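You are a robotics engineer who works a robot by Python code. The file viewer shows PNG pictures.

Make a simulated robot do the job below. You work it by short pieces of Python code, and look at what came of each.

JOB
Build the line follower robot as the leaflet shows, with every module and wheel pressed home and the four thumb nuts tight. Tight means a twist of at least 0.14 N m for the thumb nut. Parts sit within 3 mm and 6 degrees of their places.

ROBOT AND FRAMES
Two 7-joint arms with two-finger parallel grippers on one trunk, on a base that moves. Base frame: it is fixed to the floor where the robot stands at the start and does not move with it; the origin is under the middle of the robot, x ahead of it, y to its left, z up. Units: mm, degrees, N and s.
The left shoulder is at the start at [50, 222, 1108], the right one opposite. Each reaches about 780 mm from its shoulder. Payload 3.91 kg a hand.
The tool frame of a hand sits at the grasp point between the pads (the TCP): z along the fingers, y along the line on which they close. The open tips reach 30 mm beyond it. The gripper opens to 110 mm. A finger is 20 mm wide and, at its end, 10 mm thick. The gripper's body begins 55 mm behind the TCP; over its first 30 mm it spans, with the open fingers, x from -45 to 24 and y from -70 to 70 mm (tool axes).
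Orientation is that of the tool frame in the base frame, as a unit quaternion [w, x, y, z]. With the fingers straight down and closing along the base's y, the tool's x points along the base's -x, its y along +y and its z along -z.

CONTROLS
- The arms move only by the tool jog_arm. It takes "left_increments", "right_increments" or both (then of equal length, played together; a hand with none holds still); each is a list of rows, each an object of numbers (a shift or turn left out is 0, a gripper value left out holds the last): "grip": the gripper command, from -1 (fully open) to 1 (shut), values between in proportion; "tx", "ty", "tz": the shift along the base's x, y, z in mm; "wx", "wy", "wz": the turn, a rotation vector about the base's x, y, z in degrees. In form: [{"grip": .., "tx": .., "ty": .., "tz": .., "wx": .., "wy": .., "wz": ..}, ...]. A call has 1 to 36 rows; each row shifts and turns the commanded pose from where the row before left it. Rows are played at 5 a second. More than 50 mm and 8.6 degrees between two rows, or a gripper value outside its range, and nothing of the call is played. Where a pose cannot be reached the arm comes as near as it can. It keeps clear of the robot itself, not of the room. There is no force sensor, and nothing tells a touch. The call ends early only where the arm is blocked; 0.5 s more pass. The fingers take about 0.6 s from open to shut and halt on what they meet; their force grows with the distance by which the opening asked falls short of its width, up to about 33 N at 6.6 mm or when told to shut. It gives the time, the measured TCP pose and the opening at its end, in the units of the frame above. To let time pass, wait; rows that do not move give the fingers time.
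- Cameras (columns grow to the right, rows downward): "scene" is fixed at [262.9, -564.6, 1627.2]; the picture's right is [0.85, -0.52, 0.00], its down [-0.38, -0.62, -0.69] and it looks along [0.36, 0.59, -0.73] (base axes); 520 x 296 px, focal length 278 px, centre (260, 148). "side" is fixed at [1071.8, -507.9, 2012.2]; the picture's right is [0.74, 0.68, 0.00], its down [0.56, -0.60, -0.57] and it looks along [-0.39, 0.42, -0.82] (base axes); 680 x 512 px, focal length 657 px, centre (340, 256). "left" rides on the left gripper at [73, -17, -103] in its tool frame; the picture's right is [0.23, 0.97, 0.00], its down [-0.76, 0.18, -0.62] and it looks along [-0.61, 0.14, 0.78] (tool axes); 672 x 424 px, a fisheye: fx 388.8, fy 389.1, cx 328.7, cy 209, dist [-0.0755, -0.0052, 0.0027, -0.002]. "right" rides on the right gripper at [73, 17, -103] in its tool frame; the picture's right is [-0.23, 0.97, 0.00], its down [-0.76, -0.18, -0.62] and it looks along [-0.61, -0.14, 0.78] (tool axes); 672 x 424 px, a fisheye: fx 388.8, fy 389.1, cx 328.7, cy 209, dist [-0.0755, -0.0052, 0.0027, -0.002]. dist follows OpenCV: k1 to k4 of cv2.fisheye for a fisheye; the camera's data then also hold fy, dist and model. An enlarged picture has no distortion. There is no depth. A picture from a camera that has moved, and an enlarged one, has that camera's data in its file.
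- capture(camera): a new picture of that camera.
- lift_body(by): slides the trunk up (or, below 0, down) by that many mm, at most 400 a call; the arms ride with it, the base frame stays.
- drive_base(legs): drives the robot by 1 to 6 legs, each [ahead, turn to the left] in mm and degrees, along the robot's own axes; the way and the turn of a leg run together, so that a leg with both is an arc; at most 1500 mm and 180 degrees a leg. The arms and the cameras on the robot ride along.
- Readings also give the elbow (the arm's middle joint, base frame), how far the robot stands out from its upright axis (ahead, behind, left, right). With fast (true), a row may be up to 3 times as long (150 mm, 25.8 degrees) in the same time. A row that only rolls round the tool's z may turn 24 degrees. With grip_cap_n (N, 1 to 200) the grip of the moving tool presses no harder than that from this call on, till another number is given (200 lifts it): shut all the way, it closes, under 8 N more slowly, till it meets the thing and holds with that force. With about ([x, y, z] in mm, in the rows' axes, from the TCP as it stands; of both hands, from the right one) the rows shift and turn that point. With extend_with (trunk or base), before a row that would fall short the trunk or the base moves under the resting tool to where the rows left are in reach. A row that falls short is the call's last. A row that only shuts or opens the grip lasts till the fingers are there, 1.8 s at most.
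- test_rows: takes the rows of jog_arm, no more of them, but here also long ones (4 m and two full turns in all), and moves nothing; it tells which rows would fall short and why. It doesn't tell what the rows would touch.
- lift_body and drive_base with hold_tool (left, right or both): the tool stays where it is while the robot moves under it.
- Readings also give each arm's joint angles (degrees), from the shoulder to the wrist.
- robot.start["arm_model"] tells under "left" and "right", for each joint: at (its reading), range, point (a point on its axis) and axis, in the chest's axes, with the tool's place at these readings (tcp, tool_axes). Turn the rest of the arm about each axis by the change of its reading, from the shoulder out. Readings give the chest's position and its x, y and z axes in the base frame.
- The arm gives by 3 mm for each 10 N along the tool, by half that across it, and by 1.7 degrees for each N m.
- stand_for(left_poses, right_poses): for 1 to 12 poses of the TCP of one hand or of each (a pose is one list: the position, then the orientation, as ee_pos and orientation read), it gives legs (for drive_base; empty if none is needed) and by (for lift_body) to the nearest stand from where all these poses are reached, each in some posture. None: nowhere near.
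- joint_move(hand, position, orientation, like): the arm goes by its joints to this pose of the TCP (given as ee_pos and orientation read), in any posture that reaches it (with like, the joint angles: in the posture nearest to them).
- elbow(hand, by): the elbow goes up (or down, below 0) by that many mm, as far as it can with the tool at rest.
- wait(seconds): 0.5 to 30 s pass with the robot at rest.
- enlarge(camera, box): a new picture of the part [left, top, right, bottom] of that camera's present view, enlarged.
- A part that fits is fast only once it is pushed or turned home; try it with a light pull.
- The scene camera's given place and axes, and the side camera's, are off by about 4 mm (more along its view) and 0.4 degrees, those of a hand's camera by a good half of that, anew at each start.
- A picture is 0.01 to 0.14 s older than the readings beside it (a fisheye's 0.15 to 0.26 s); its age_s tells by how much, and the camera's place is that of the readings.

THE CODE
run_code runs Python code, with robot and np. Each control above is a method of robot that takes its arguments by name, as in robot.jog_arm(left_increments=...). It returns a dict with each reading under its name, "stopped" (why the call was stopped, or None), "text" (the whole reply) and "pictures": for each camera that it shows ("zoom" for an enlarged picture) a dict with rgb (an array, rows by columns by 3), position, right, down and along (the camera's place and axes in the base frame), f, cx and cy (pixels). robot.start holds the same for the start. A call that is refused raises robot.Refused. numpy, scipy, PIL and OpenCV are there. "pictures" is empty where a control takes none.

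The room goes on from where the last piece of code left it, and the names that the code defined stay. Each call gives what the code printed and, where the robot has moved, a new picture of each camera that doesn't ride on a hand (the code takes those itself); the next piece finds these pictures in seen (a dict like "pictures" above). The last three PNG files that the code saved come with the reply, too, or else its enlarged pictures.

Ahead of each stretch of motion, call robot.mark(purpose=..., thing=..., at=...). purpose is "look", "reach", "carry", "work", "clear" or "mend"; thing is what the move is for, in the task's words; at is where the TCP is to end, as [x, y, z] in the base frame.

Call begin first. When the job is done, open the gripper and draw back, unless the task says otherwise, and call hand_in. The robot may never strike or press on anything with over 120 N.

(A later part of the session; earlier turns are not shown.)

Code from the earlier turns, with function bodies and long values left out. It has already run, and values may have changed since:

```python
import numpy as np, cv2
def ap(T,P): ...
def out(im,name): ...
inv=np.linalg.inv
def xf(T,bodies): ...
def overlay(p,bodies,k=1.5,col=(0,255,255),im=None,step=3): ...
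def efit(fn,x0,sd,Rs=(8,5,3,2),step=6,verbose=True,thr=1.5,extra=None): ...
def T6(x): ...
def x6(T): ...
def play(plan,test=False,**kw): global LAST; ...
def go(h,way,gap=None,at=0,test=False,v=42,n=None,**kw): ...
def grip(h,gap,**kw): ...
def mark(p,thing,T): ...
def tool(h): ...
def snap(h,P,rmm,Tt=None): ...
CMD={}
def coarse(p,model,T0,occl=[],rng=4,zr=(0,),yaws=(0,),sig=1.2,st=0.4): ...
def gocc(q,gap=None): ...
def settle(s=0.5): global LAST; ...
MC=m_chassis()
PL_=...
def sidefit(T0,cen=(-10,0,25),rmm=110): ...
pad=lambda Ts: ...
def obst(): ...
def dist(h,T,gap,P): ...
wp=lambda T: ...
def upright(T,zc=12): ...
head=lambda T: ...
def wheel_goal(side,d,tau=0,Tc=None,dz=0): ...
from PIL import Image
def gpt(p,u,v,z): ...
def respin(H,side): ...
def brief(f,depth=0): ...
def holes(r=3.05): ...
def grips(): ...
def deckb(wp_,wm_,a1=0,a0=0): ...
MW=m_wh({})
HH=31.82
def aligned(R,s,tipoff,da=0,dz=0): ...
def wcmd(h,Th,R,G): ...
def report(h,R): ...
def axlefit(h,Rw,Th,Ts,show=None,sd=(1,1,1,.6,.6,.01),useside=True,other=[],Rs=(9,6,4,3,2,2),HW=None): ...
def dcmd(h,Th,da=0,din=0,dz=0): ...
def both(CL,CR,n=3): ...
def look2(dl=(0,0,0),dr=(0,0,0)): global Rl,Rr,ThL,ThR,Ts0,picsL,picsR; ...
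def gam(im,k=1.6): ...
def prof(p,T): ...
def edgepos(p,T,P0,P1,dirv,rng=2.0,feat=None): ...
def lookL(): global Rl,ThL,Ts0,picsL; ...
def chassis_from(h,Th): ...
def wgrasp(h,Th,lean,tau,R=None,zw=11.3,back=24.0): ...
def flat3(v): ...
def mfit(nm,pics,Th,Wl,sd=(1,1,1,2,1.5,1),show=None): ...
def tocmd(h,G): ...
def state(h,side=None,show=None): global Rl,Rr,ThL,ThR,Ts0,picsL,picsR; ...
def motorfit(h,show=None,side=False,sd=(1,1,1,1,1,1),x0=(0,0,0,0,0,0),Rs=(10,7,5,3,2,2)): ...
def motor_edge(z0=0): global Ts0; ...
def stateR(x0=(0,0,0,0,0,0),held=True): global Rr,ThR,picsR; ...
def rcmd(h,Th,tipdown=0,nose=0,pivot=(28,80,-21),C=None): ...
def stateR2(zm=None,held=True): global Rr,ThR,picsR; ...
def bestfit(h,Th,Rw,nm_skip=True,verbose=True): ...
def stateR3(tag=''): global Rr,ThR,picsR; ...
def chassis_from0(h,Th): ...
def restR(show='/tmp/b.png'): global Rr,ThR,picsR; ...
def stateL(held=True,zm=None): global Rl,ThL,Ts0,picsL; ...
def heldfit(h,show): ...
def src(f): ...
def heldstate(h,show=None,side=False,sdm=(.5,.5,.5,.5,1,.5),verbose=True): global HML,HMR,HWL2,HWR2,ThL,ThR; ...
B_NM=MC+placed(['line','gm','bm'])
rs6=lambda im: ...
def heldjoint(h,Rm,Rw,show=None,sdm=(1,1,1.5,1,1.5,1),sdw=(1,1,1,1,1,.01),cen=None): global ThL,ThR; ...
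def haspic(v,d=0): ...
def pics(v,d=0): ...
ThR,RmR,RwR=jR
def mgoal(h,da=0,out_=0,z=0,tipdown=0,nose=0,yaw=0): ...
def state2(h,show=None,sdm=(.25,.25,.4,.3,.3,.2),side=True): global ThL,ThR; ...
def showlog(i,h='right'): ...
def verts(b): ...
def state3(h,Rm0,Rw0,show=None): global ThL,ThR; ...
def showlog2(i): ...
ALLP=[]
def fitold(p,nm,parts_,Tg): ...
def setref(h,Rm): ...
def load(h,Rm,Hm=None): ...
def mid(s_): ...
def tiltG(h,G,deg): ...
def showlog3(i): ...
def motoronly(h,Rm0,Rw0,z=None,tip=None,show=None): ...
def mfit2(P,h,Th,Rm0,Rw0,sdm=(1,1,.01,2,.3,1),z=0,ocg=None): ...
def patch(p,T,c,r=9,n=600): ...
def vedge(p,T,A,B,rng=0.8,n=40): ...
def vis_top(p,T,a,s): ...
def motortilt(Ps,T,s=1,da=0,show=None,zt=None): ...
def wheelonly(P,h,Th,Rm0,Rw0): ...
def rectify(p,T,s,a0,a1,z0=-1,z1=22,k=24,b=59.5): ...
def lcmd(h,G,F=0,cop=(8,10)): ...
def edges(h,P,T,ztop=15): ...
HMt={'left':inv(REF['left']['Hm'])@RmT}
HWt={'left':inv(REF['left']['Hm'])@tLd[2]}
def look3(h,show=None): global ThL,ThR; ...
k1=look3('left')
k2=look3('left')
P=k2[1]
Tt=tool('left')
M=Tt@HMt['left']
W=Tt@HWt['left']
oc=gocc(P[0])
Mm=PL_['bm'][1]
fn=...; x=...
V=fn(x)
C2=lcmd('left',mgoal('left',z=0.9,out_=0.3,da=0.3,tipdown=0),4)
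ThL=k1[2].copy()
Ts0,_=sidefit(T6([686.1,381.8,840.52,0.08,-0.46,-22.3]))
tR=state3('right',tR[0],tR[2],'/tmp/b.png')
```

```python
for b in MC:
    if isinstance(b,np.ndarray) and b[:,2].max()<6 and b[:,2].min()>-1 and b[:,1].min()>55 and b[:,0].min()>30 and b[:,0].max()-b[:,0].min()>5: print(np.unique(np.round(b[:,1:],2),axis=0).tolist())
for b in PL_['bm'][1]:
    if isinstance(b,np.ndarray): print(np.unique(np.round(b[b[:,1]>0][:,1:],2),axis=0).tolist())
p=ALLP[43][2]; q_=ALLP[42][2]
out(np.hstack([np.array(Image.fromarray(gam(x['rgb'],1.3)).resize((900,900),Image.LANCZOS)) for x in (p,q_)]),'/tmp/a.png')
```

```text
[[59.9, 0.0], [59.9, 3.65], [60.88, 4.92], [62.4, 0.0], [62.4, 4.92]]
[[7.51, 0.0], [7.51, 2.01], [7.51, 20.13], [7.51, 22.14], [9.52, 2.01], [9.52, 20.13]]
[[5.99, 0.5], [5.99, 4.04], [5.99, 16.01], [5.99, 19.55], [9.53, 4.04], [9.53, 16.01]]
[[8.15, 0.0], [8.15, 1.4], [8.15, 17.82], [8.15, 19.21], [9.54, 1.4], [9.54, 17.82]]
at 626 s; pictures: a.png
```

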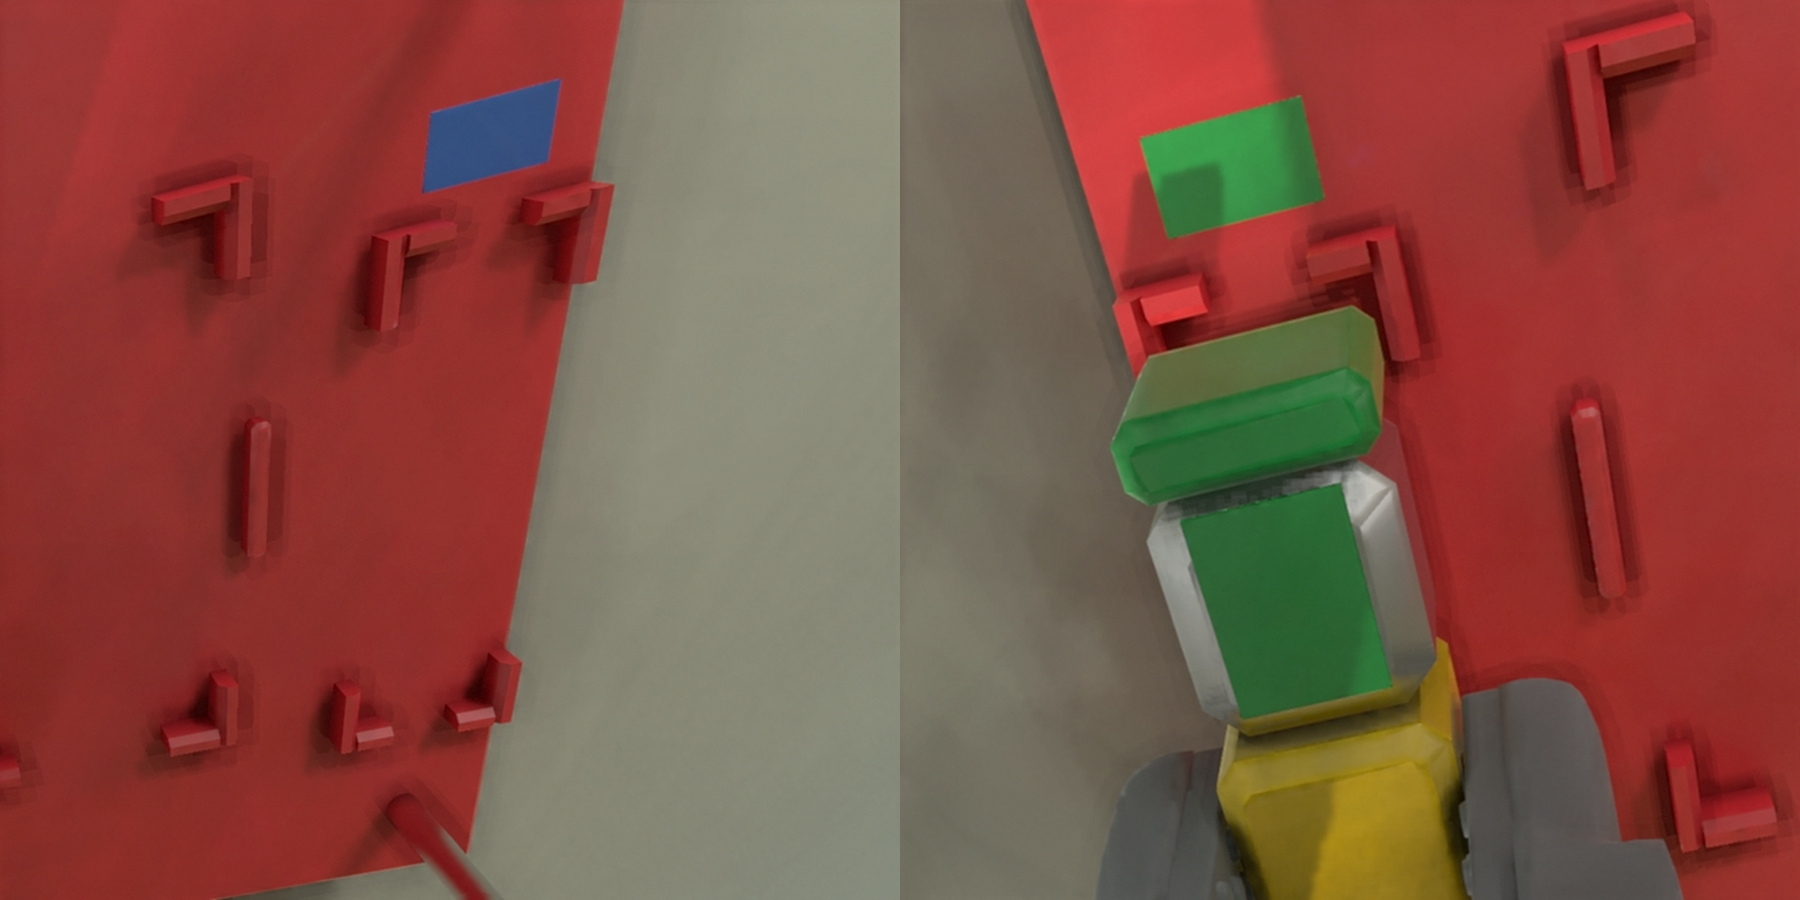

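View /tmp/a.png

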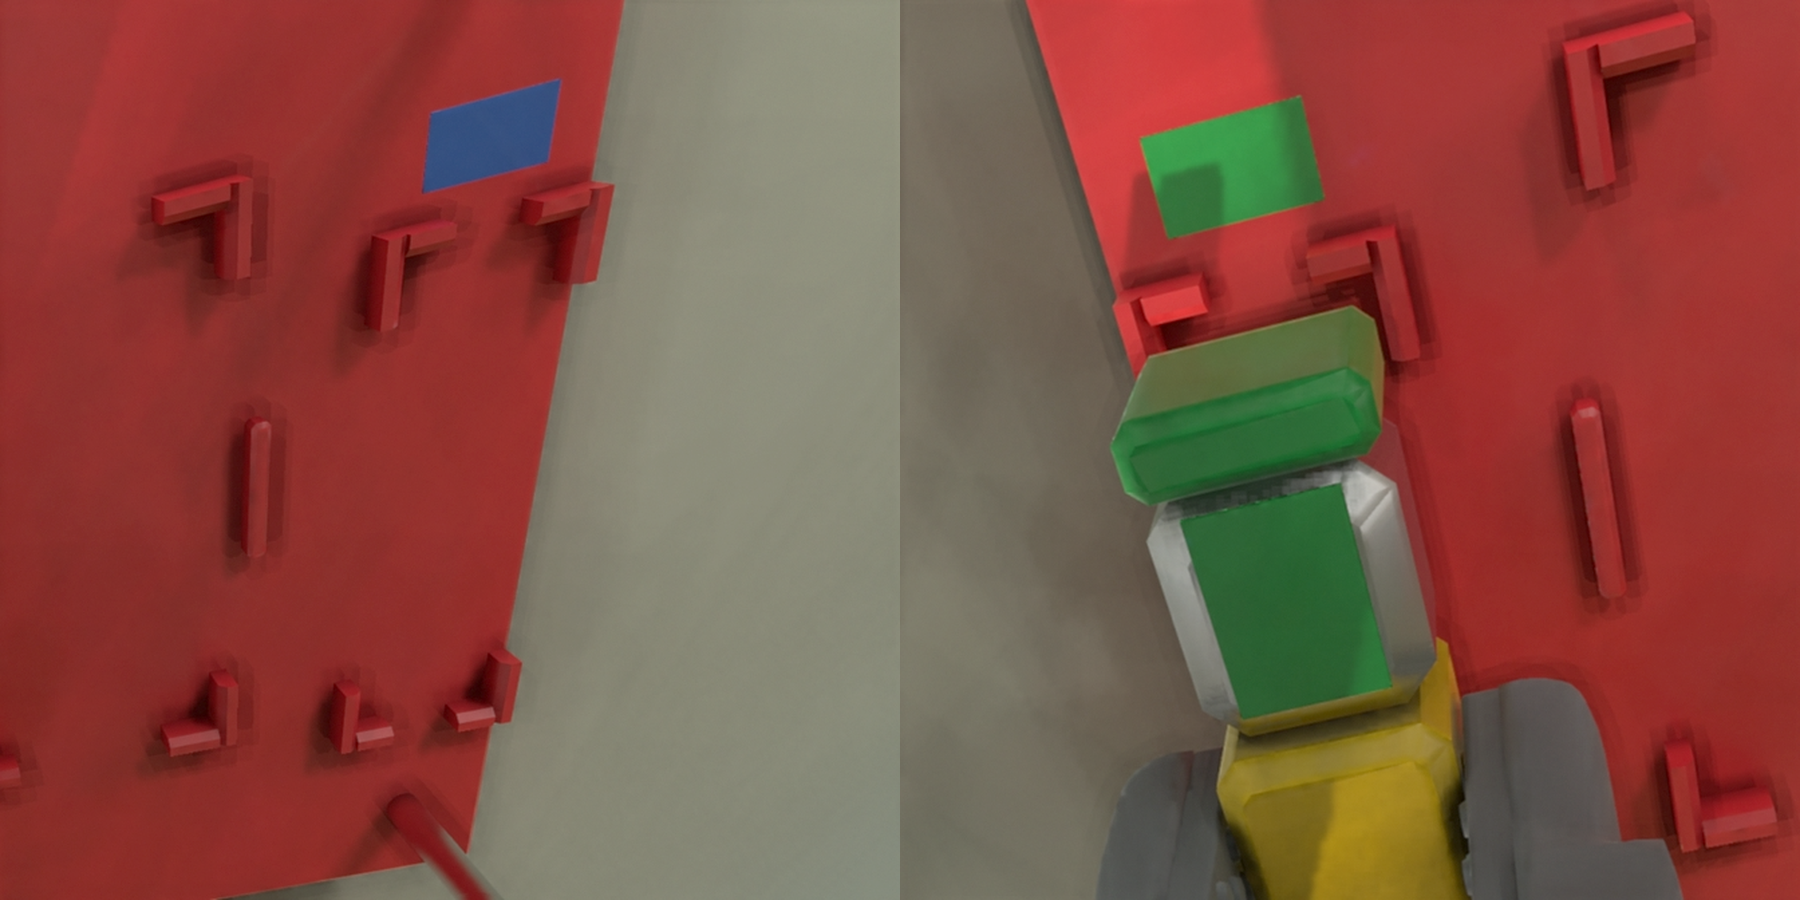

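```python
RmT=mgoal('right',da=1.15,out_=-0.85,z=9.6,tipdown=0.0,nose=0.8,yaw=0.42)
Hm=inv(ThR)@tool('right'); HMt['right']=inv(Hm)@RmT; HWt['right']=inv(Hm)@tR[2]
way=[wcmd('right',ThR,RmT,mgoal('right',z=z,out_=0.05,nose=0.1)) for z in (8,5,2.2)]
mark('mend','right motor into its cradle',way[-1])
play({'right':(way,{})}); settle()
r1=look3('right','/tmp/b.png'); zz_=motor_edge()
```

```text
t=627.3 right cmd [674.35 282.04 874.92] psi -112.8 off [-0.5  1.3 -2.5] [-0.2 -0.6  0.3] gap 63.2 J [  81   47  -92  108 -103   53    9]
right rigid : da -0.52 out 0.17 z 2.56 | tipdown -0.07 nose 0.32 yaw -0.14
right fitted: da -0.36 out 0.30 z 2.51 | tipdown -0.05 nose 0.29 yaw -0.20
right tip: da -0.28 off face -8.67 dz 3.49 | hub off face 0.30 | yaw -0.03 pitch 0.66
   TCP [ 27.82 -95.25  33.15] cmd-TCP z 841.77
   edges: rear 38.10 front -23.68 lower 2.56 -> middle 7.67 out(5mm) 0.29 lean out 4.93 nose -14.42
  fit [(2553, 2778, 0.37)] sd [0.13 0.13 0.19 0.08 0.05 0.05]
side [686.16 381.61 840.52  -0.13  -0.48 -22.28]
{'motor bottom': 2.96, 'plate rear low': 0.98, 'plate rear low2': 0.92, 'deck rear low': 0.41}
at 628 s; pictures: scene, side, b.png
```

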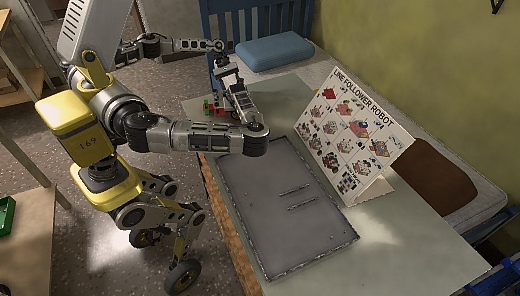

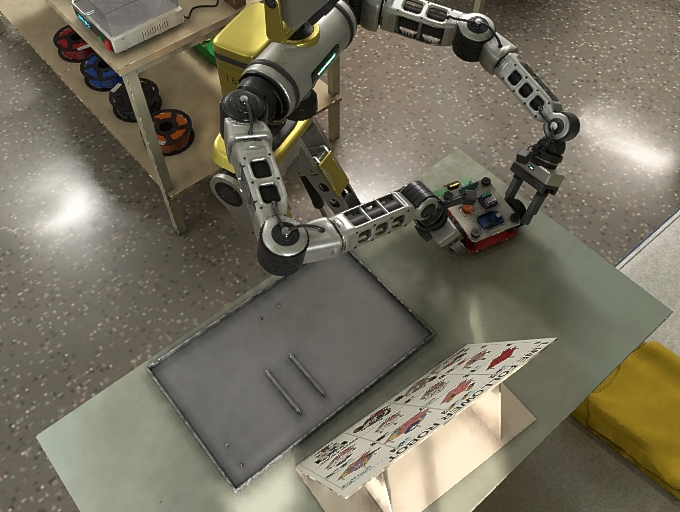

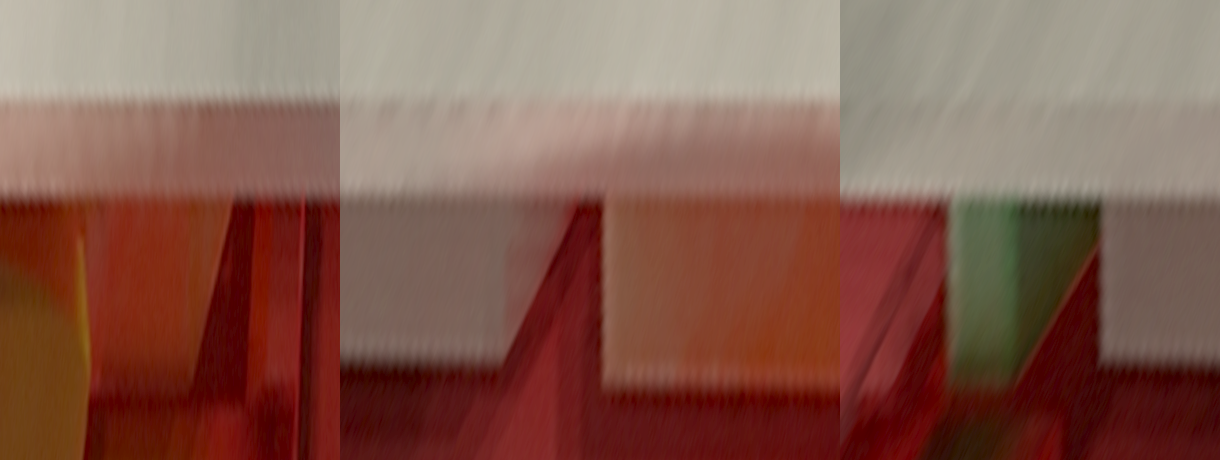

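```python
RmT=mgoal('right',da=-0.36,out_=0.3,z=2.75,tipdown=-0.5,nose=0.3,yaw=-0.2)
HMt['right']=inv(inv(ThR)@tool('right'))@mgoal('right',da=-0.36,out_=0.3,z=2.45,tipdown=-0.3,nose=0.3,yaw=-0.2)
setref('right',RmT)
C1=lcmd('right',mgoal('right',z=1.4,out_=-0.05,yaw=0.1),0); C2=lcmd('right',mgoal('right',z=0.8,out_=-0.2,yaw=0.1),6)
mark('work','press the right motor home',C2)
play({'right':([C1,C2],{})}); settle()
r2=look3('right','/tmp/b.png'); zz_=motor_edge(); k4=look3('left')
```

```text
t=628.5 right cmd [675.38 282.57 871.76] psi -112.6 off [ 0.9  0.4 -0.1] [ 0.3 -0.6  0.2] gap 63.2 J [  80   47  -92  107 -102   53    8]
right rigid : da 0.39 out 0.04 z 0.97 | tipdown 0.48 nose -0.12 yaw 0.19
right fitted: da 0.68 out 0.05 z 0.93 | tipdown 0.40 nose -0.08 yaw 0.38
right tip: da 0.57 off face -8.93 dz 1.46 | hub off face 0.04 | yaw -0.22 pitch -0.73
   TCP [ 29.1  -94.43  32.14] cmd-TCP z 839.62
   edges: rear 39.04 front -22.30 lower 5.52 -> middle 8.54 out(5mm) 0.09 lean out 0.73 nose -2.27
  fit [(2567, 2794, 0.39)] sd [0.13 0.14 0.19 0.08 0.05 0.05]
side [686.19 381.45 840.52   0.06  -0.46 -22.27]
{'motor bottom': -0.22, 'plate rear low': 1.05, 'plate rear low2': 0.97, 'deck rear low': 0.43}
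left rigid : da 0.12 out 0.38 z 0.59 | tipdown -0.08 nose -0.02 yaw 0.00
left fitted: da -0.03 out 0.48 z 0.71 | tipdown 0.13 nose -0.06 yaw -0.17
left tip: da -0.09 off face -8.06 dz 1.10 | hub off face 0.91 | yaw 0.19 pitch -0.20
   TCP [21.77 92.54 32.47] cmd-TCP z 839.13
   edges: rear 38.74 front -23.29 lower -0.02 -> middle 7.66 out(5mm) 0.35 lean out -0.19 nose 0.09
at 629 s; pictures: scene, side, b.png, a.png
```

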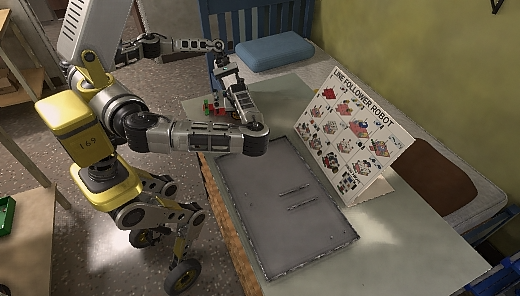

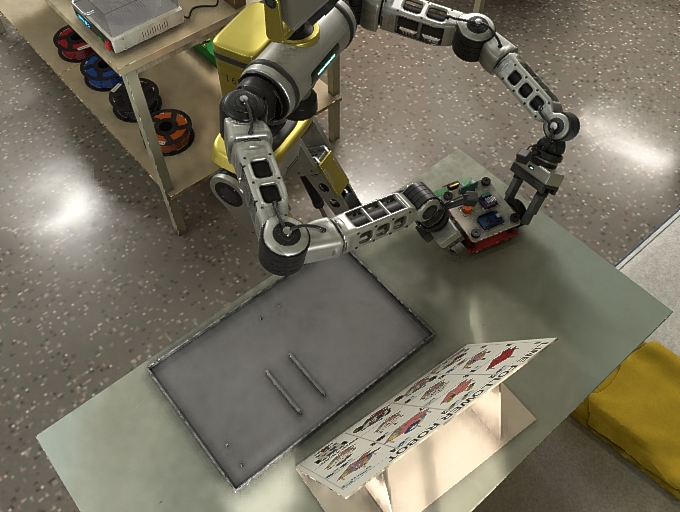

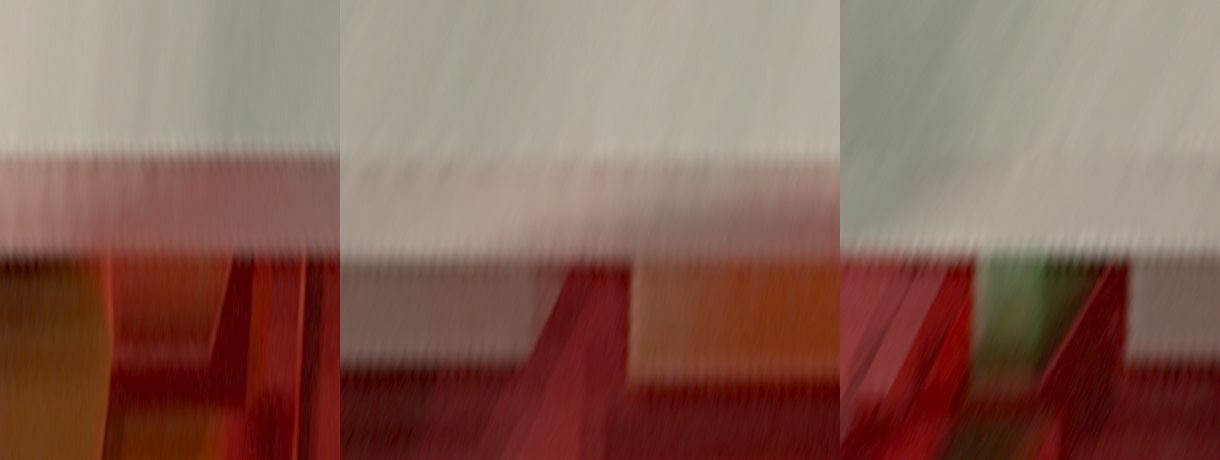

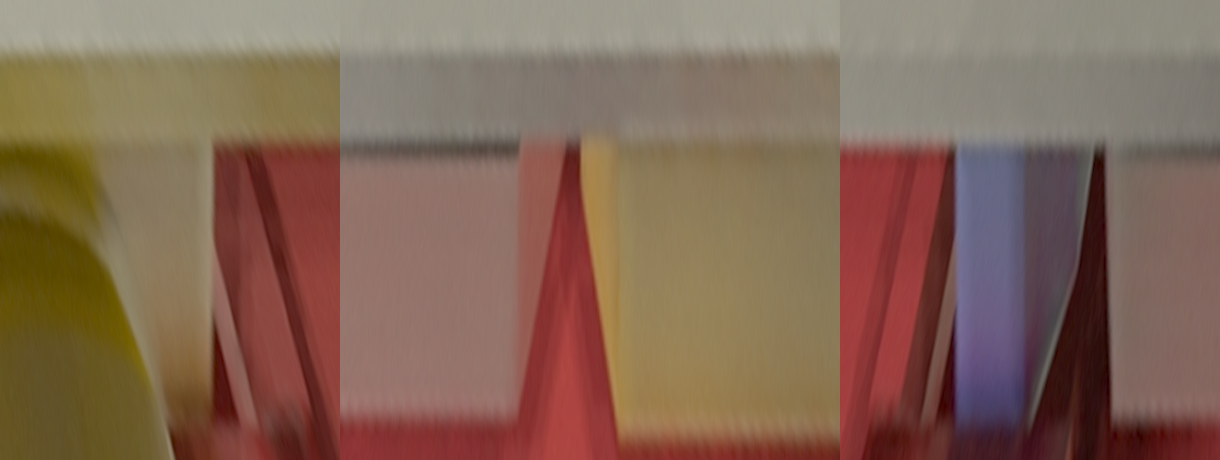

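```python
C2=lcmd('left',mgoal('left',z=0.55,out_=-0.1,da=0.35,tipdown=0.0),13,cop=(8,5))
mark('work','press the left motor home',C2)
go('left',[C2],n=3); settle()
Ts0,_=sidefit(Ts0); k5=look3('left')
```

```text
t=629.8 left cmd [739.57 458.12 869.  ] psi 66.9 off [-0.9 -0.4  1.6] [-0.6  0.1  0.4] gap 63.4 J [  85   13 -100   43  -51   69 -111]
  fit [(2552, 2780, 0.38)] sd [0.13 0.14 0.19 0.08 0.05 0.05]
side [686.21 381.46 840.53   0.08  -0.46 -22.27]
left rigid : da -0.04 out 0.26 z -0.40 | tipdown 0.33 nose 0.15 yaw 0.04
left fitted: da -0.19 out 0.36 z -0.34 | tipdown 0.40 nose 0.13 yaw -0.24
left tip: da -0.27 off face -8.25 dz 0.13 | hub off face 0.72 | yaw 0.23 pitch -0.61
   TCP [21.49 92.21 31.83] cmd-TCP z 837.17
   edges: rear 38.30 front -23.35 lower -0.20 -> middle 7.43 out(5mm) 0.20 lean out -0.69 nose -0.25
at 630 s; pictures: scene, side, a.png
```

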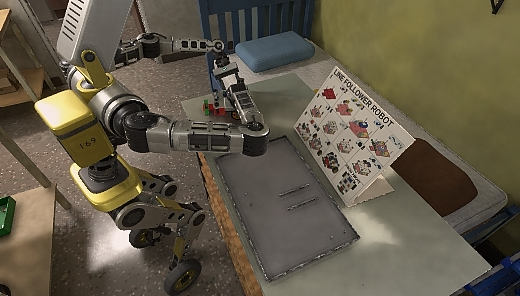

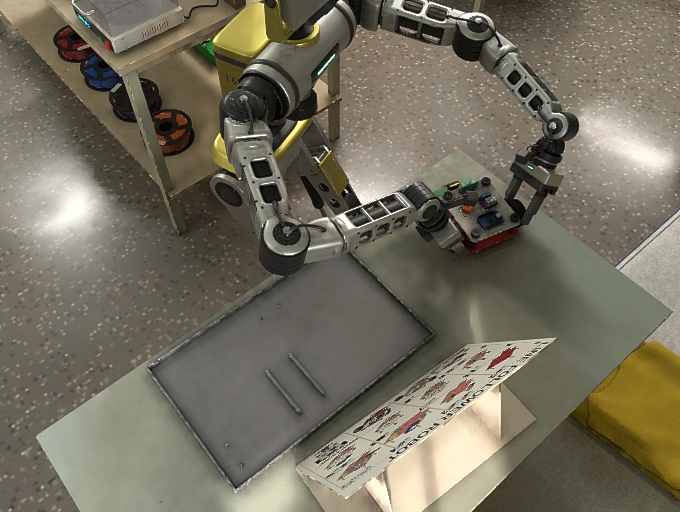

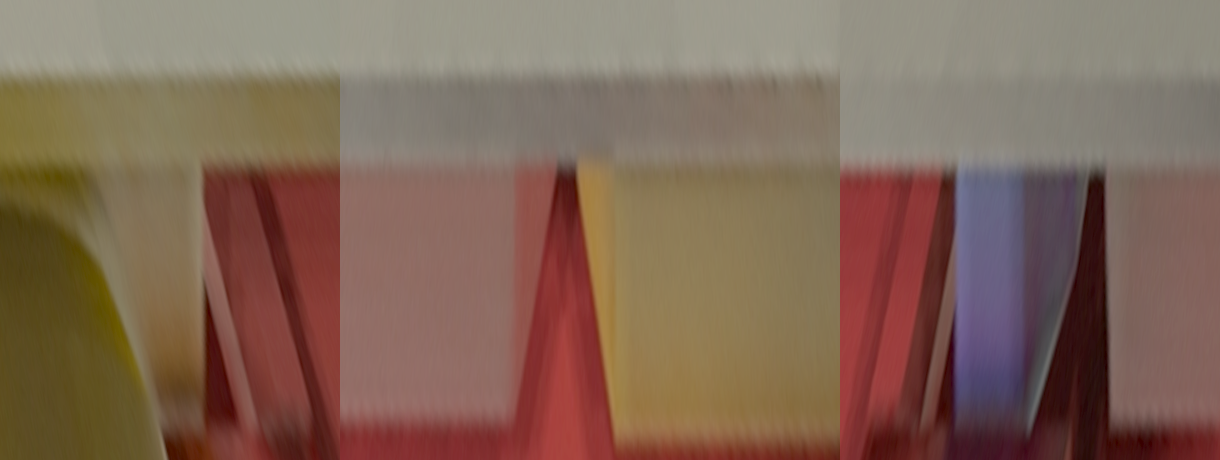

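```python
Cclick=CMD['left'].copy()
C2=lcmd('left',mgoal('left',z=-0.4,out_=-0.55,da=0.7,tipdown=0.25,nose=0.1),23,cop=(8,4))
go('left',[C2],n=3); settle()
Ts0,_=sidefit(Ts0); k6=look3('left')
```

```text
t=631.0 left cmd [739.61 457.48 865.75] psi 66.6 off [-0.7 -0.1  5. ] [-1.2  0.6  0.2] gap 63.4 J [  85   13 -100   42  -51   70 -111]
  fit [(2599, 2789, 0.38)] sd [0.13 0.13 0.19 0.08 0.05 0.05]
side [686.22 381.44 840.53   0.07  -0.46 -22.27]
left rigid : da 0.11 out 0.17 z -0.46 | tipdown 0.66 nose 0.24 yaw -0.13
left fitted: da -0.04 out 0.26 z -0.41 | tipdown 0.65 nose 0.23 yaw -0.43
left tip: da -0.16 off face -8.46 dz 0.14 | hub off face 0.51 | yaw 0.01 pitch -0.94
   TCP [21.71 91.89 32.03] cmd-TCP z 833.72
   edges: rear 38.09 front -23.12 lower 0.57 -> middle 7.47 out(5mm) 0.04 lean out -0.45 nose -0.12
at 632 s; pictures: scene, side, a.png
```

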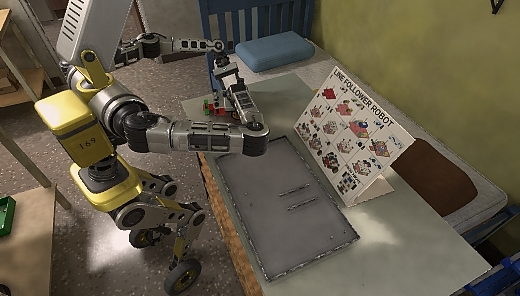

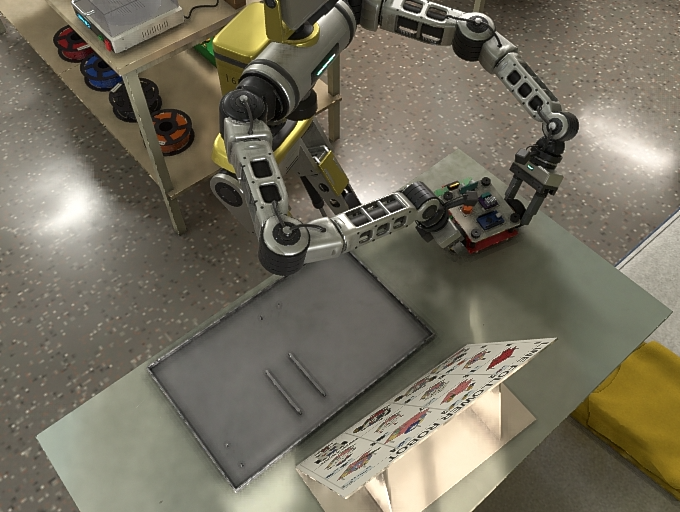

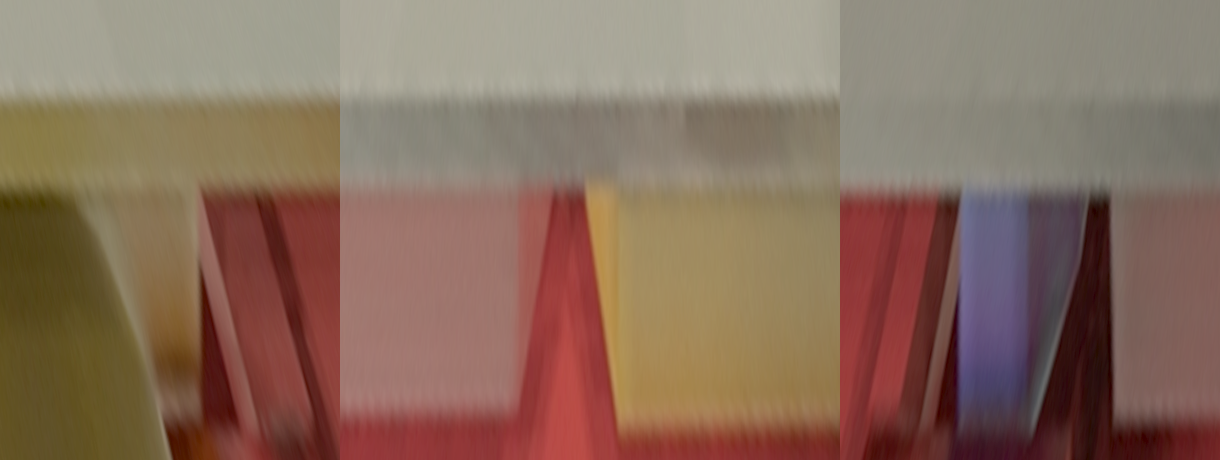

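```python
way=[lcmd('left',mgoal('left',z=-0.4,out_=o,da=d,tipdown=t,nose=0.1),F,cop=(8,6)) for o,d,t,F in ((-0.3,0.5,0.2,16),(-0.05,0.3,0.2,9),(0.15,0.1,0.25,3),(0.15,0.1,0.25,3))]
play({'left':(way,{})}); settle()
k7=look3('left'); Ts0,_=sidefit(Ts0)
```

```text
t=632.4 left cmd [739.33 458.33 870.76] psi 67.0 off [-0.5 -0.8 -0.1] [-0.2 -0.   0.4] gap 63.4 J [  85   13 -100   43  -51   69 -111]
left rigid : da -0.09 out 0.17 z -0.41 | tipdown 0.48 nose 0.24 yaw 0.04
left fitted: da -0.25 out 0.27 z -0.33 | tipdown 0.55 nose 0.25 yaw -0.28
left tip: da -0.35 off face -8.38 dz 0.20 | hub off face 0.59 | yaw 0.20 pitch -0.70
   TCP [21.39 92.03 31.95] cmd-TCP z 838.81
   edges: rear 38.09 front -23.30 lower 0.54 -> middle 7.37 out(5mm) 0.10 lean out -1.00 nose -0.11
  fit [(2583, 2781, 0.39)] sd [0.13 0.14 0.19 0.08 0.05 0.05]
side [686.21 381.43 840.54   0.08  -0.47 -22.28]
at 633 s; pictures: scene, side, a.png
```

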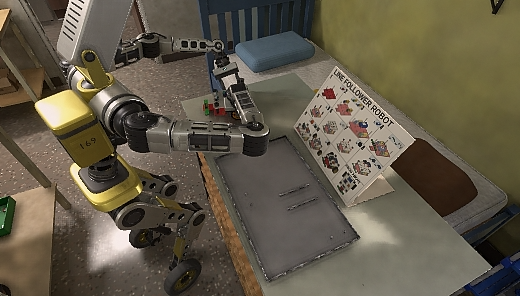

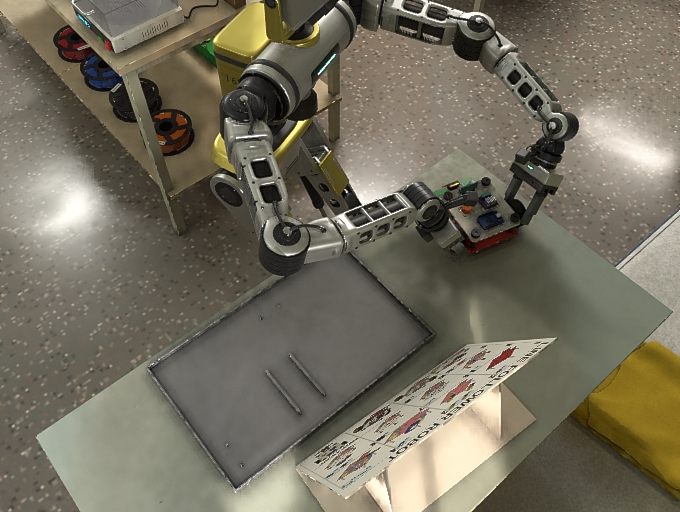

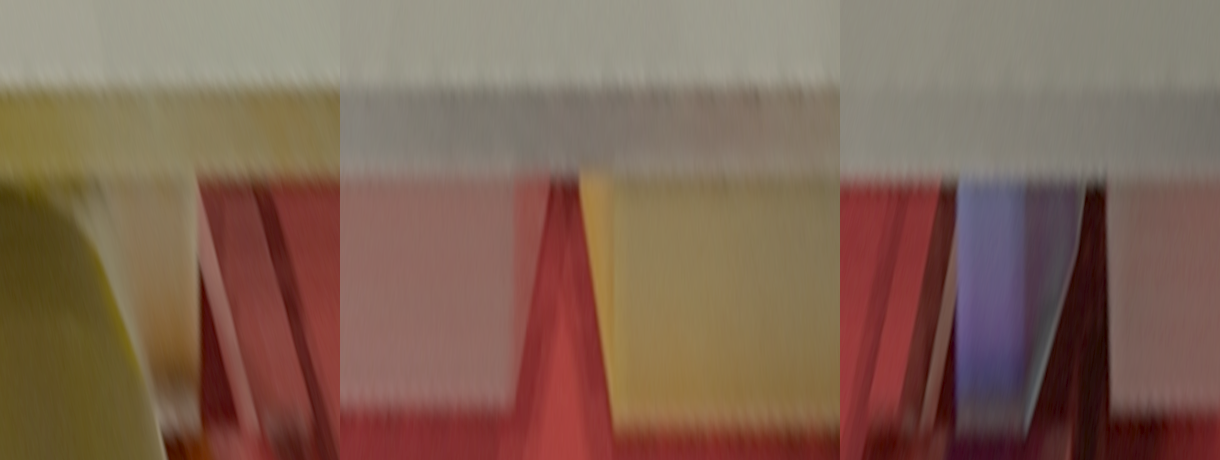

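```python
C2=lcmd('left',mgoal('left',z=-0.4,out_=0.2,da=0.05,tipdown=0.3,nose=0.1),0.0)
mark('clear','left wheel',C2)
play({'left':([C2,C2,C2,C2],{2:73})}); settle()
def restlook(h,Rm0,Rw0,show='/tmp/a.png'):
    global ThL,ThR
    s=1 if h=='left' else -1; nm='bm' if s>0 else 'gm'; Mm=PL_[nm][1]
    Tt=tool(h); Th=ThL if s>0 else ThR; M=Th@Rm0; W=Th@Rw0; N=T6([8,s*49.96,0,0,0,0])
    P=[snap(h,ap(W,(0,0,28)),55,Tt),snap(h,ap(M,(22,s*9,8)),20,Tt),snap(h,ap(M,(-22,s*9,8)),20,Tt),snap(h,ap(M,(0,s*9,8)),22,Tt),snap(h,ap(Th,(5,s*35,35)),78,Tt)]
    oc=gocc(P[0]); Th=coarse(P[4],B_NM,Th,oc+xf(M,Mm)+xf(W,MW),3,(-1,0,1))
    fn=lambda x:[(p,xf(Th@T6(x[:6]),B_NM+xf(Rm0@T6(x[6:12]),Mm)+xf(Rw0@T6(x[12:18]),MW))+oc) for p in P]
    x=efit(fn,np.zeros(18),[2,2,2,.4,.4,.6]+[.7,.7,.2,.2,.2,.5]+[1,1,1,1,1,.01],Rs=(12,9,7,5,3,2,2),step=4,verbose=False)
    Th=Th@T6(x[:6]); Hm=inv(Th)@Tt; Rm=Rm0@T6(x[6:12]); Rw=Rw0@T6(x[12:18])
    if s>0: ThL=Th
    else: ThR=Th
    e=x6(inv(N)@Rm); print(h,'fitted: da %.2f out %.2f z %.2f | tipdown %.2f nose %.2f yaw %.2f'%(e[0],s*e[1],e[2],s*e[3],-e[4],e[5])); report(h,Rw)
    top=ap(Rw,(0,0,12))+32.4*np.array([0,s*Rw[2,2],1]); print('   tyre top b %.2f'%(s*top[1]),'TCP',np.round(Hm[:3,3],2),'cmd-TCP z %.2f'%(CMD[h][2,3]-Hm[2,3])); edges(h,P,Th,ztop=15 if s>0 else 11)
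    out(np.hstack([gam(rectify(P[1],Th,s,28,45,k=20),1.6),gam(rectify(P[3],Th,s,-10,15,k=20),1.6),gam(rectify(P[2],Th,s,-29,-10,k=20),1.6)]),show)
    return Rm,Rw,P,Th
Rw7=k7[0]@inv(HMt['left'])@HWt['left']
k8=restlook('left',k7[0],Rw7); Ts0,_=sidefit(Ts0)
print('held: tyre top b %.2f'%(59.5+0.59+HH-12-32.4*np.radians(0.70)))
```

```text
t=634.0 left cmd [739.29 458.37 871.54] psi 67.0 off [-1.  -0.5 -0.7] [ 0.  -0.1  0.3] gap 73.4 J [  85   13 -100   44  -51   69 -111]
left fitted: da -0.46 out 0.45 z -0.36 | tipdown 0.49 nose 0.24 yaw -0.21
left tip: da -0.59 off face -8.18 dz 0.14 | hub off face 0.79 | yaw 0.14 pitch -0.62
   tyre top b 79.76 TCP [21.03 92.24 32.27] cmd-TCP z 839.27
   edges: rear 38.16 front -23.75 lower -0.84 -> middle 7.13 out(5mm) 0.28 lean out -0.37 nose -0.02
  fit [(2571, 2790, 0.39)] sd [0.13 0.13 0.19 0.08 0.05 0.05]
side [686.22 381.43 840.55   0.09  -0.47 -22.27]
held: tyre top b 79.51
at 635 s; pictures: scene, side, a.png
```

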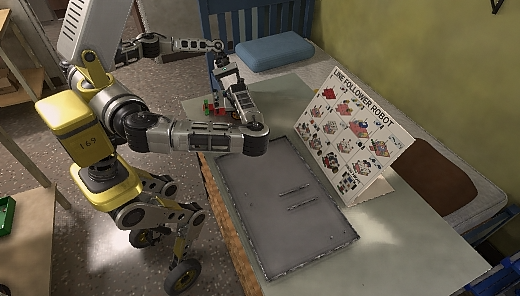

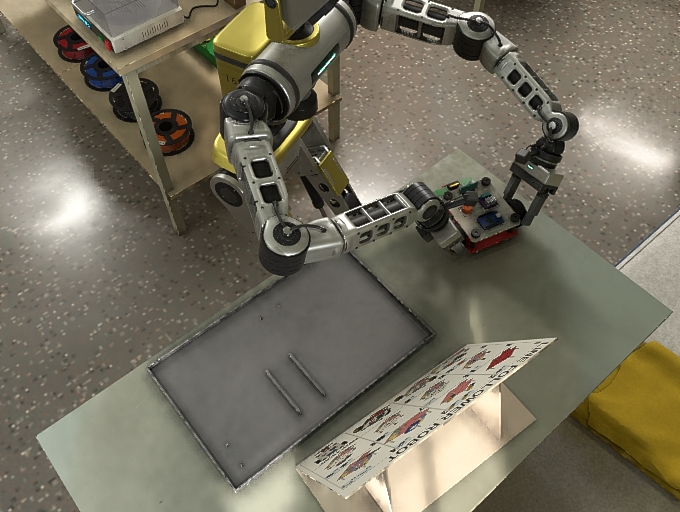

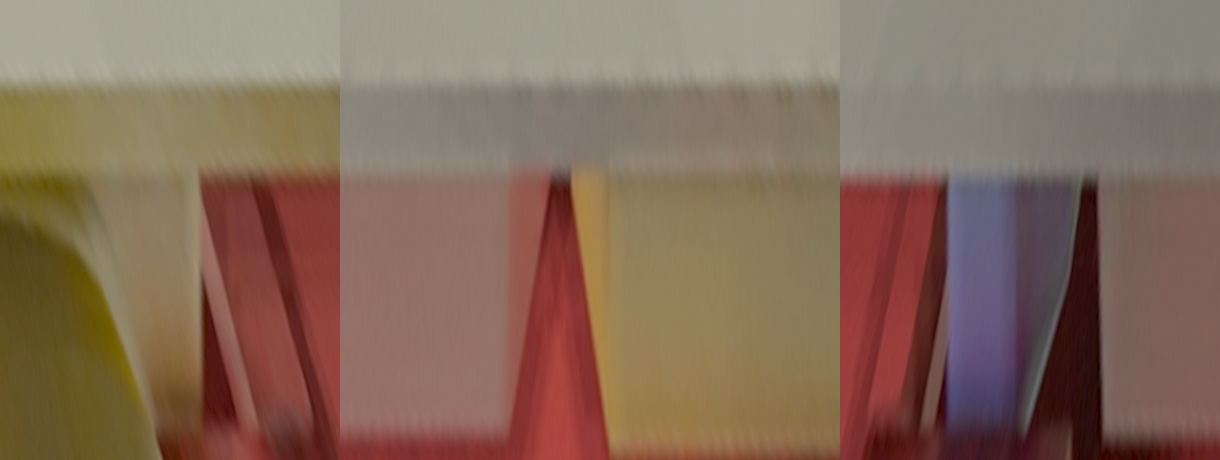

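```python
mark('work','light pull on the left motor',CMD['left'])
grip('left',0,grip_cap_n=1.5); settle()
C2=dcmd('left',ThL,dz=1.5,din=0.25,da=0.3)
go('left',[C2],n=3); settle()
Tside,_=sidefit(Ts0); k9=restlook('left',k8[0],k8[1])
```

```text
t=635.5 left cmd [739.29 458.37 871.54] psi 67.0 off [-0.9  0.5  2.7] [ 0.1 -0.2  0.4] gap 64.5 J [  85   14 -100   44  -51   69 -111]
 t=636.7 left cmd [739.47 458.02 873.04] psi 67.0 off [ 0.1 -0.3  0.9] [ 0.3 -0.2  0.4] gap 64.5 J [  86   13 -100   43  -51   70 -111]
  fit [(2570, 2779, 0.38)] sd [0.13 0.13 0.19 0.08 0.05 0.05]
side [686.2  381.42 840.54   0.08  -0.46 -22.26]
left fitted: da 0.11 out -0.36 z -0.29 | tipdown 0.42 nose 0.23 yaw -0.46
left tip: da 0.08 off face -8.84 dz 1.39 | hub off face 0.13 | yaw -0.03 pitch -0.01
   tyre top b 79.44 TCP [21.7  92.39 33.64] cmd-TCP z 839.40
   edges: rear 37.72 front -22.42 lower 5.04 -> middle 7.73 out(5mm) -0.34 lean out -0.51 nose -0.37
at 637 s; pictures: scene, side, a.png
```

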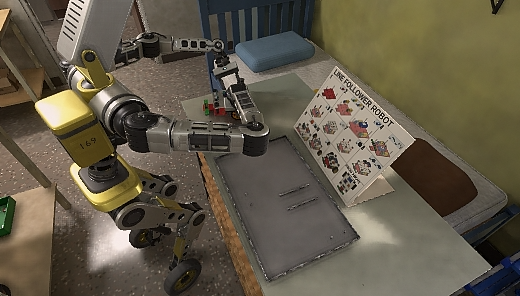

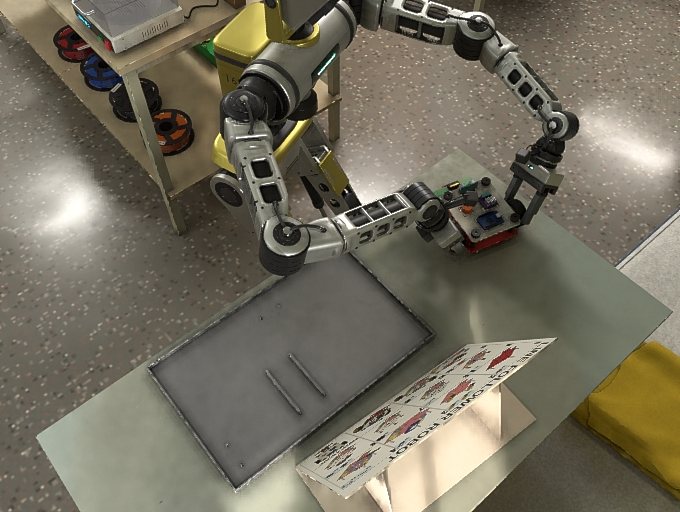

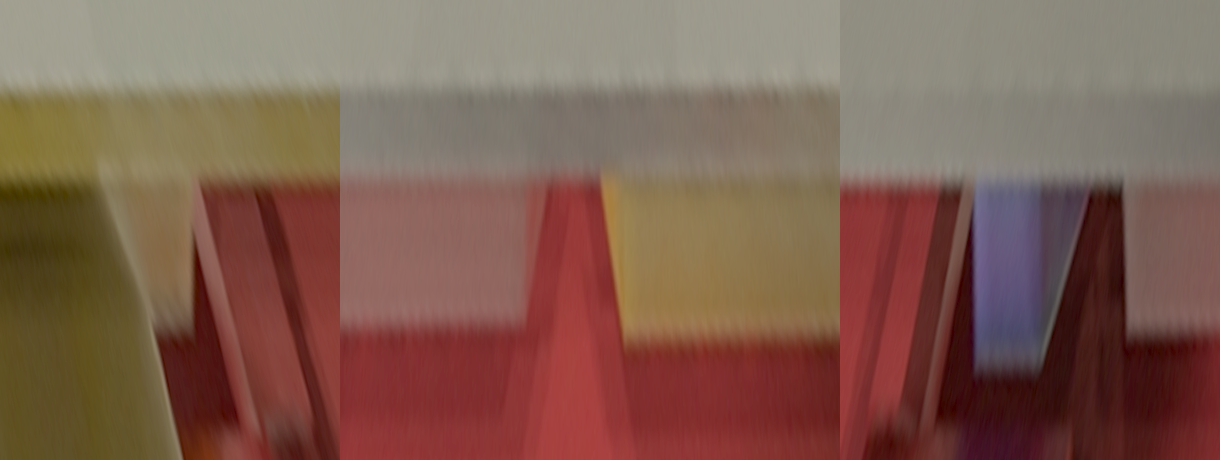

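```python
CL=[dcmd('left',ThL,dz=d) for d in (0,3,7,9)]
CR=[lcmd('right',mgoal('right',z=z,da=-0.55,out_=0.0,tipdown=0.0,yaw=-0.1),F) for z,F in ((0.9,1),(4,0),(8,0),(10,0))]
mark('mend','lift both motors clear',CL[-1])
play({'left':(CL,{}),'right':(CR,{})},grip_cap_n=200); settle()
Hm=inv(k9[3])@k9[2][0]['Tt']; HMt['left']=inv(Hm)@mgoal('left',da=0.11,out_=-0.25,z=1.0,tipdown=-0.1,nose=0.35,yaw=-0.2); HWt['left']=inv(Hm)@k9[1]
ka=look3('left'); ra=look3('right','/tmp/b.png')
```

```text
t=638.4 left cmd [739.47 458.02 882.04] psi 67.0 off [ 0.  -0.1 -0.4] [-0.3  0.1  0.3] gap 63.6 J [  86   14 -100   44  -51   70 -110]
 t=638.4 right cmd [674.6  282.57 882.46] psi -112.8 off [-0.2 -0.3 -1. ] [-0.3 -0.3  0.6] gap 63.2 J [  82   47  -92  107 -101   54    8]
left rigid : da -0.09 out -0.27 z 9.56 | tipdown -0.49 nose 0.24 yaw -0.12
left fitted: da -0.09 out -0.33 z 9.56 | tipdown -0.49 nose 0.24 yaw -0.11
left tip: da -0.17 off face -8.94 dz 10.47 | hub off face 0.03 | yaw -0.12 pitch 0.86
   TCP [21.51 92.62 41.88] cmd-TCP z 840.17
   edges: rear 37.10 front -23.38 lower 7.71 -> middle 6.91 out(5mm) -0.23 lean out 0.15 nose 0.45
right rigid : da -0.38 out -0.16 z 10.23 | tipdown 0.55 nose -0.13 yaw 0.27
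right fitted: da -0.38 out -0.16 z 10.23 | tipdown 0.55 nose -0.13 yaw 0.27
right tip: da -0.15 off face -9.16 dz 10.89 | hub off face -0.19 | yaw -0.31 pitch -0.69
   TCP [ 28.4  -94.17  41.44] cmd-TCP z 841.02
   edges: rear 38.14 front -23.53 lower 6.36 -> middle 7.70 out(5mm) 0.21 lean out -0.58 nose -1.87
at 639 s; pictures: scene, side, a.png, b.png
```

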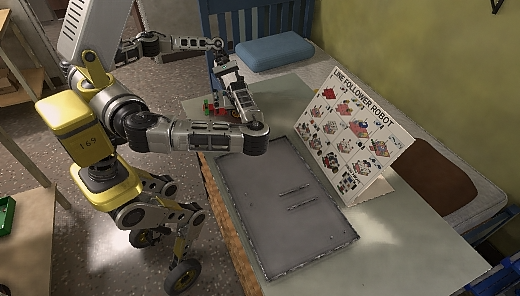

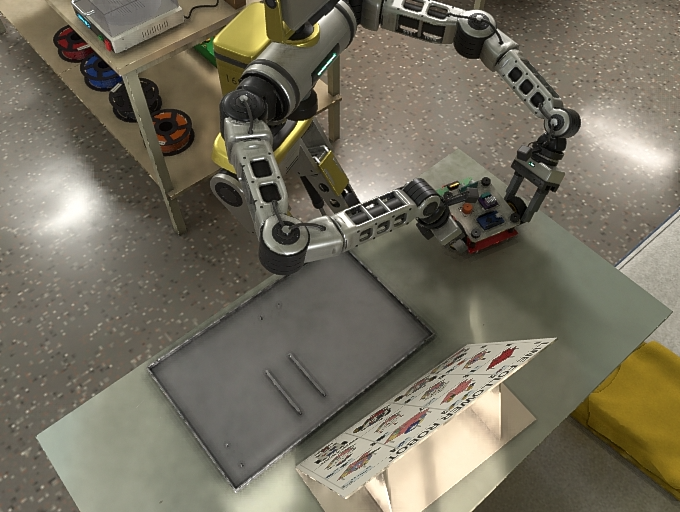

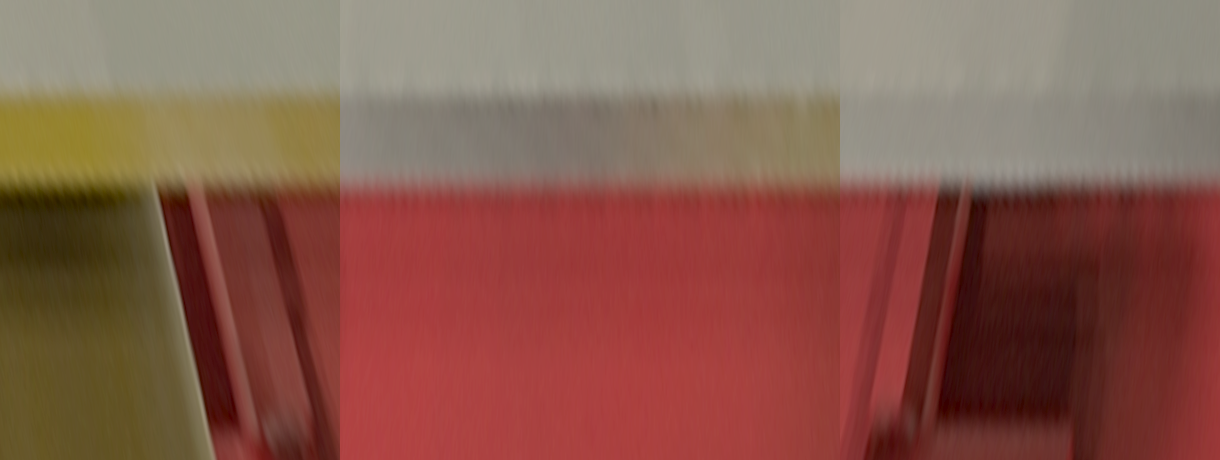

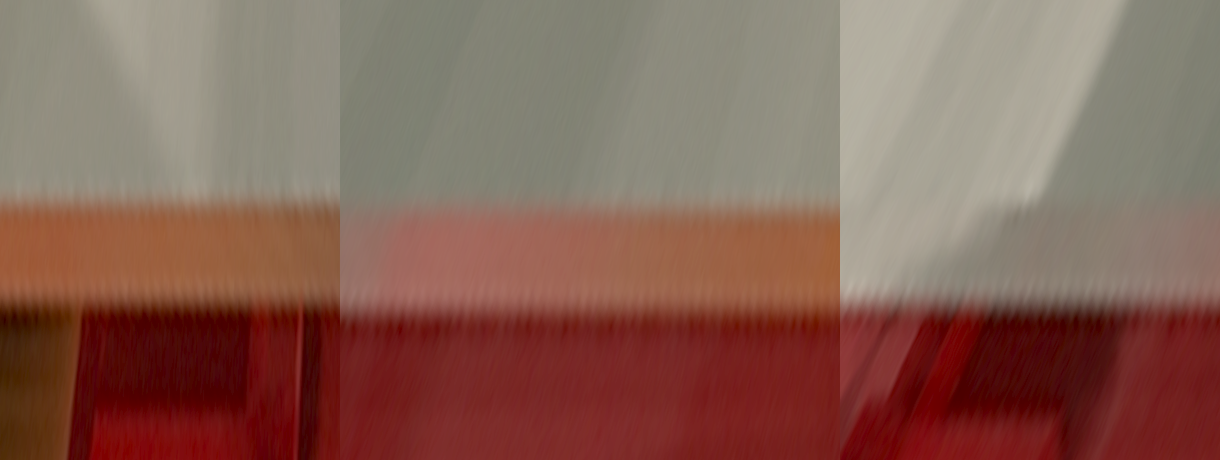

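```python
GL=dict(da=-0.35,out_=0.05,tipdown=0.55,nose=0.2,yaw=-0.2); GR=dict(da=-0.55,out_=0.0,tipdown=0.45,nose=0.0,yaw=0.05)
wl=[wcmd('left',ThL,ka[0],mgoal('left',z=z,**GL)) for z in (8,4.6,1.8)]; wr=[wcmd('right',ThR,ra[0],mgoal('right',z=z,**GR)) for z in (8,4.6,2.0)]
mark('mend','motors into their cradles',wl[-1])
play({'left':(wl,{}),'right':(wr,{})}); settle()
kb=look3('left'); rb=look3('right','/tmp/b.png'); zz_=motor_edge()
```

```text
t=640.0 left cmd [739.2  457.85 875.05] psi 66.7 off [-0.   0.1  1.2] [-0.   0.4  0.4] gap 63.6 J [  86   13 -100   44  -52   69 -110]
 t=640.0 right cmd [674.13 282.5  874.2 ] psi -113.0 off [ 0.3  0.  -1.3] [-0.2 -0.2  0. ] gap 63.2 J [  80   47  -92  107 -103   54    9]
left rigid : da -0.35 out -0.17 z 2.75 | tipdown 0.58 nose -0.11 yaw -0.12
left fitted: da -0.22 out -0.14 z 2.76 | tipdown 0.52 nose -0.11 yaw -0.29
left tip: da -0.38 off face -9.05 dz 3.61 | hub off face -0.08 | yaw -0.13 pitch -0.24
   TCP [21.44 92.1  35.79] cmd-TCP z 839.26
   edges: rear 37.58 front -22.71 lower 6.52 -> middle 7.49 out(5mm) -0.26 lean out -0.98 nose 0.10
right rigid : da -0.12 out 0.19 z 1.57 | tipdown 0.59 nose -0.14 yaw -0.21
right fitted: da 0.04 out 0.19 z 1.49 | tipdown 0.53 nose -0.09 yaw 0.01
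right tip: da 0.05 off face -8.65 dz 2.08 | hub off face 0.32 | yaw 0.15 pitch -0.77
   TCP [ 28.29 -94.67  32.81] cmd-TCP z 841.39
   edges: rear 38.69 front -22.70 lower 5.19 -> middle 8.19 out(5mm) 0.11 lean out -0.26 nose -2.05
  fit [(2573, 2773, 0.38)] sd [0.13 0.13 0.19 0.08 0.05 0.05]
side [686.11 381.33 840.54   0.08  -0.44 -22.38]
{'motor bottom': 1.27, 'plate rear low': 1.01, 'plate rear low2': 0.96, 'deck rear low': 0.43}
at 641 s; pictures: scene, side, a.png, b.png
```

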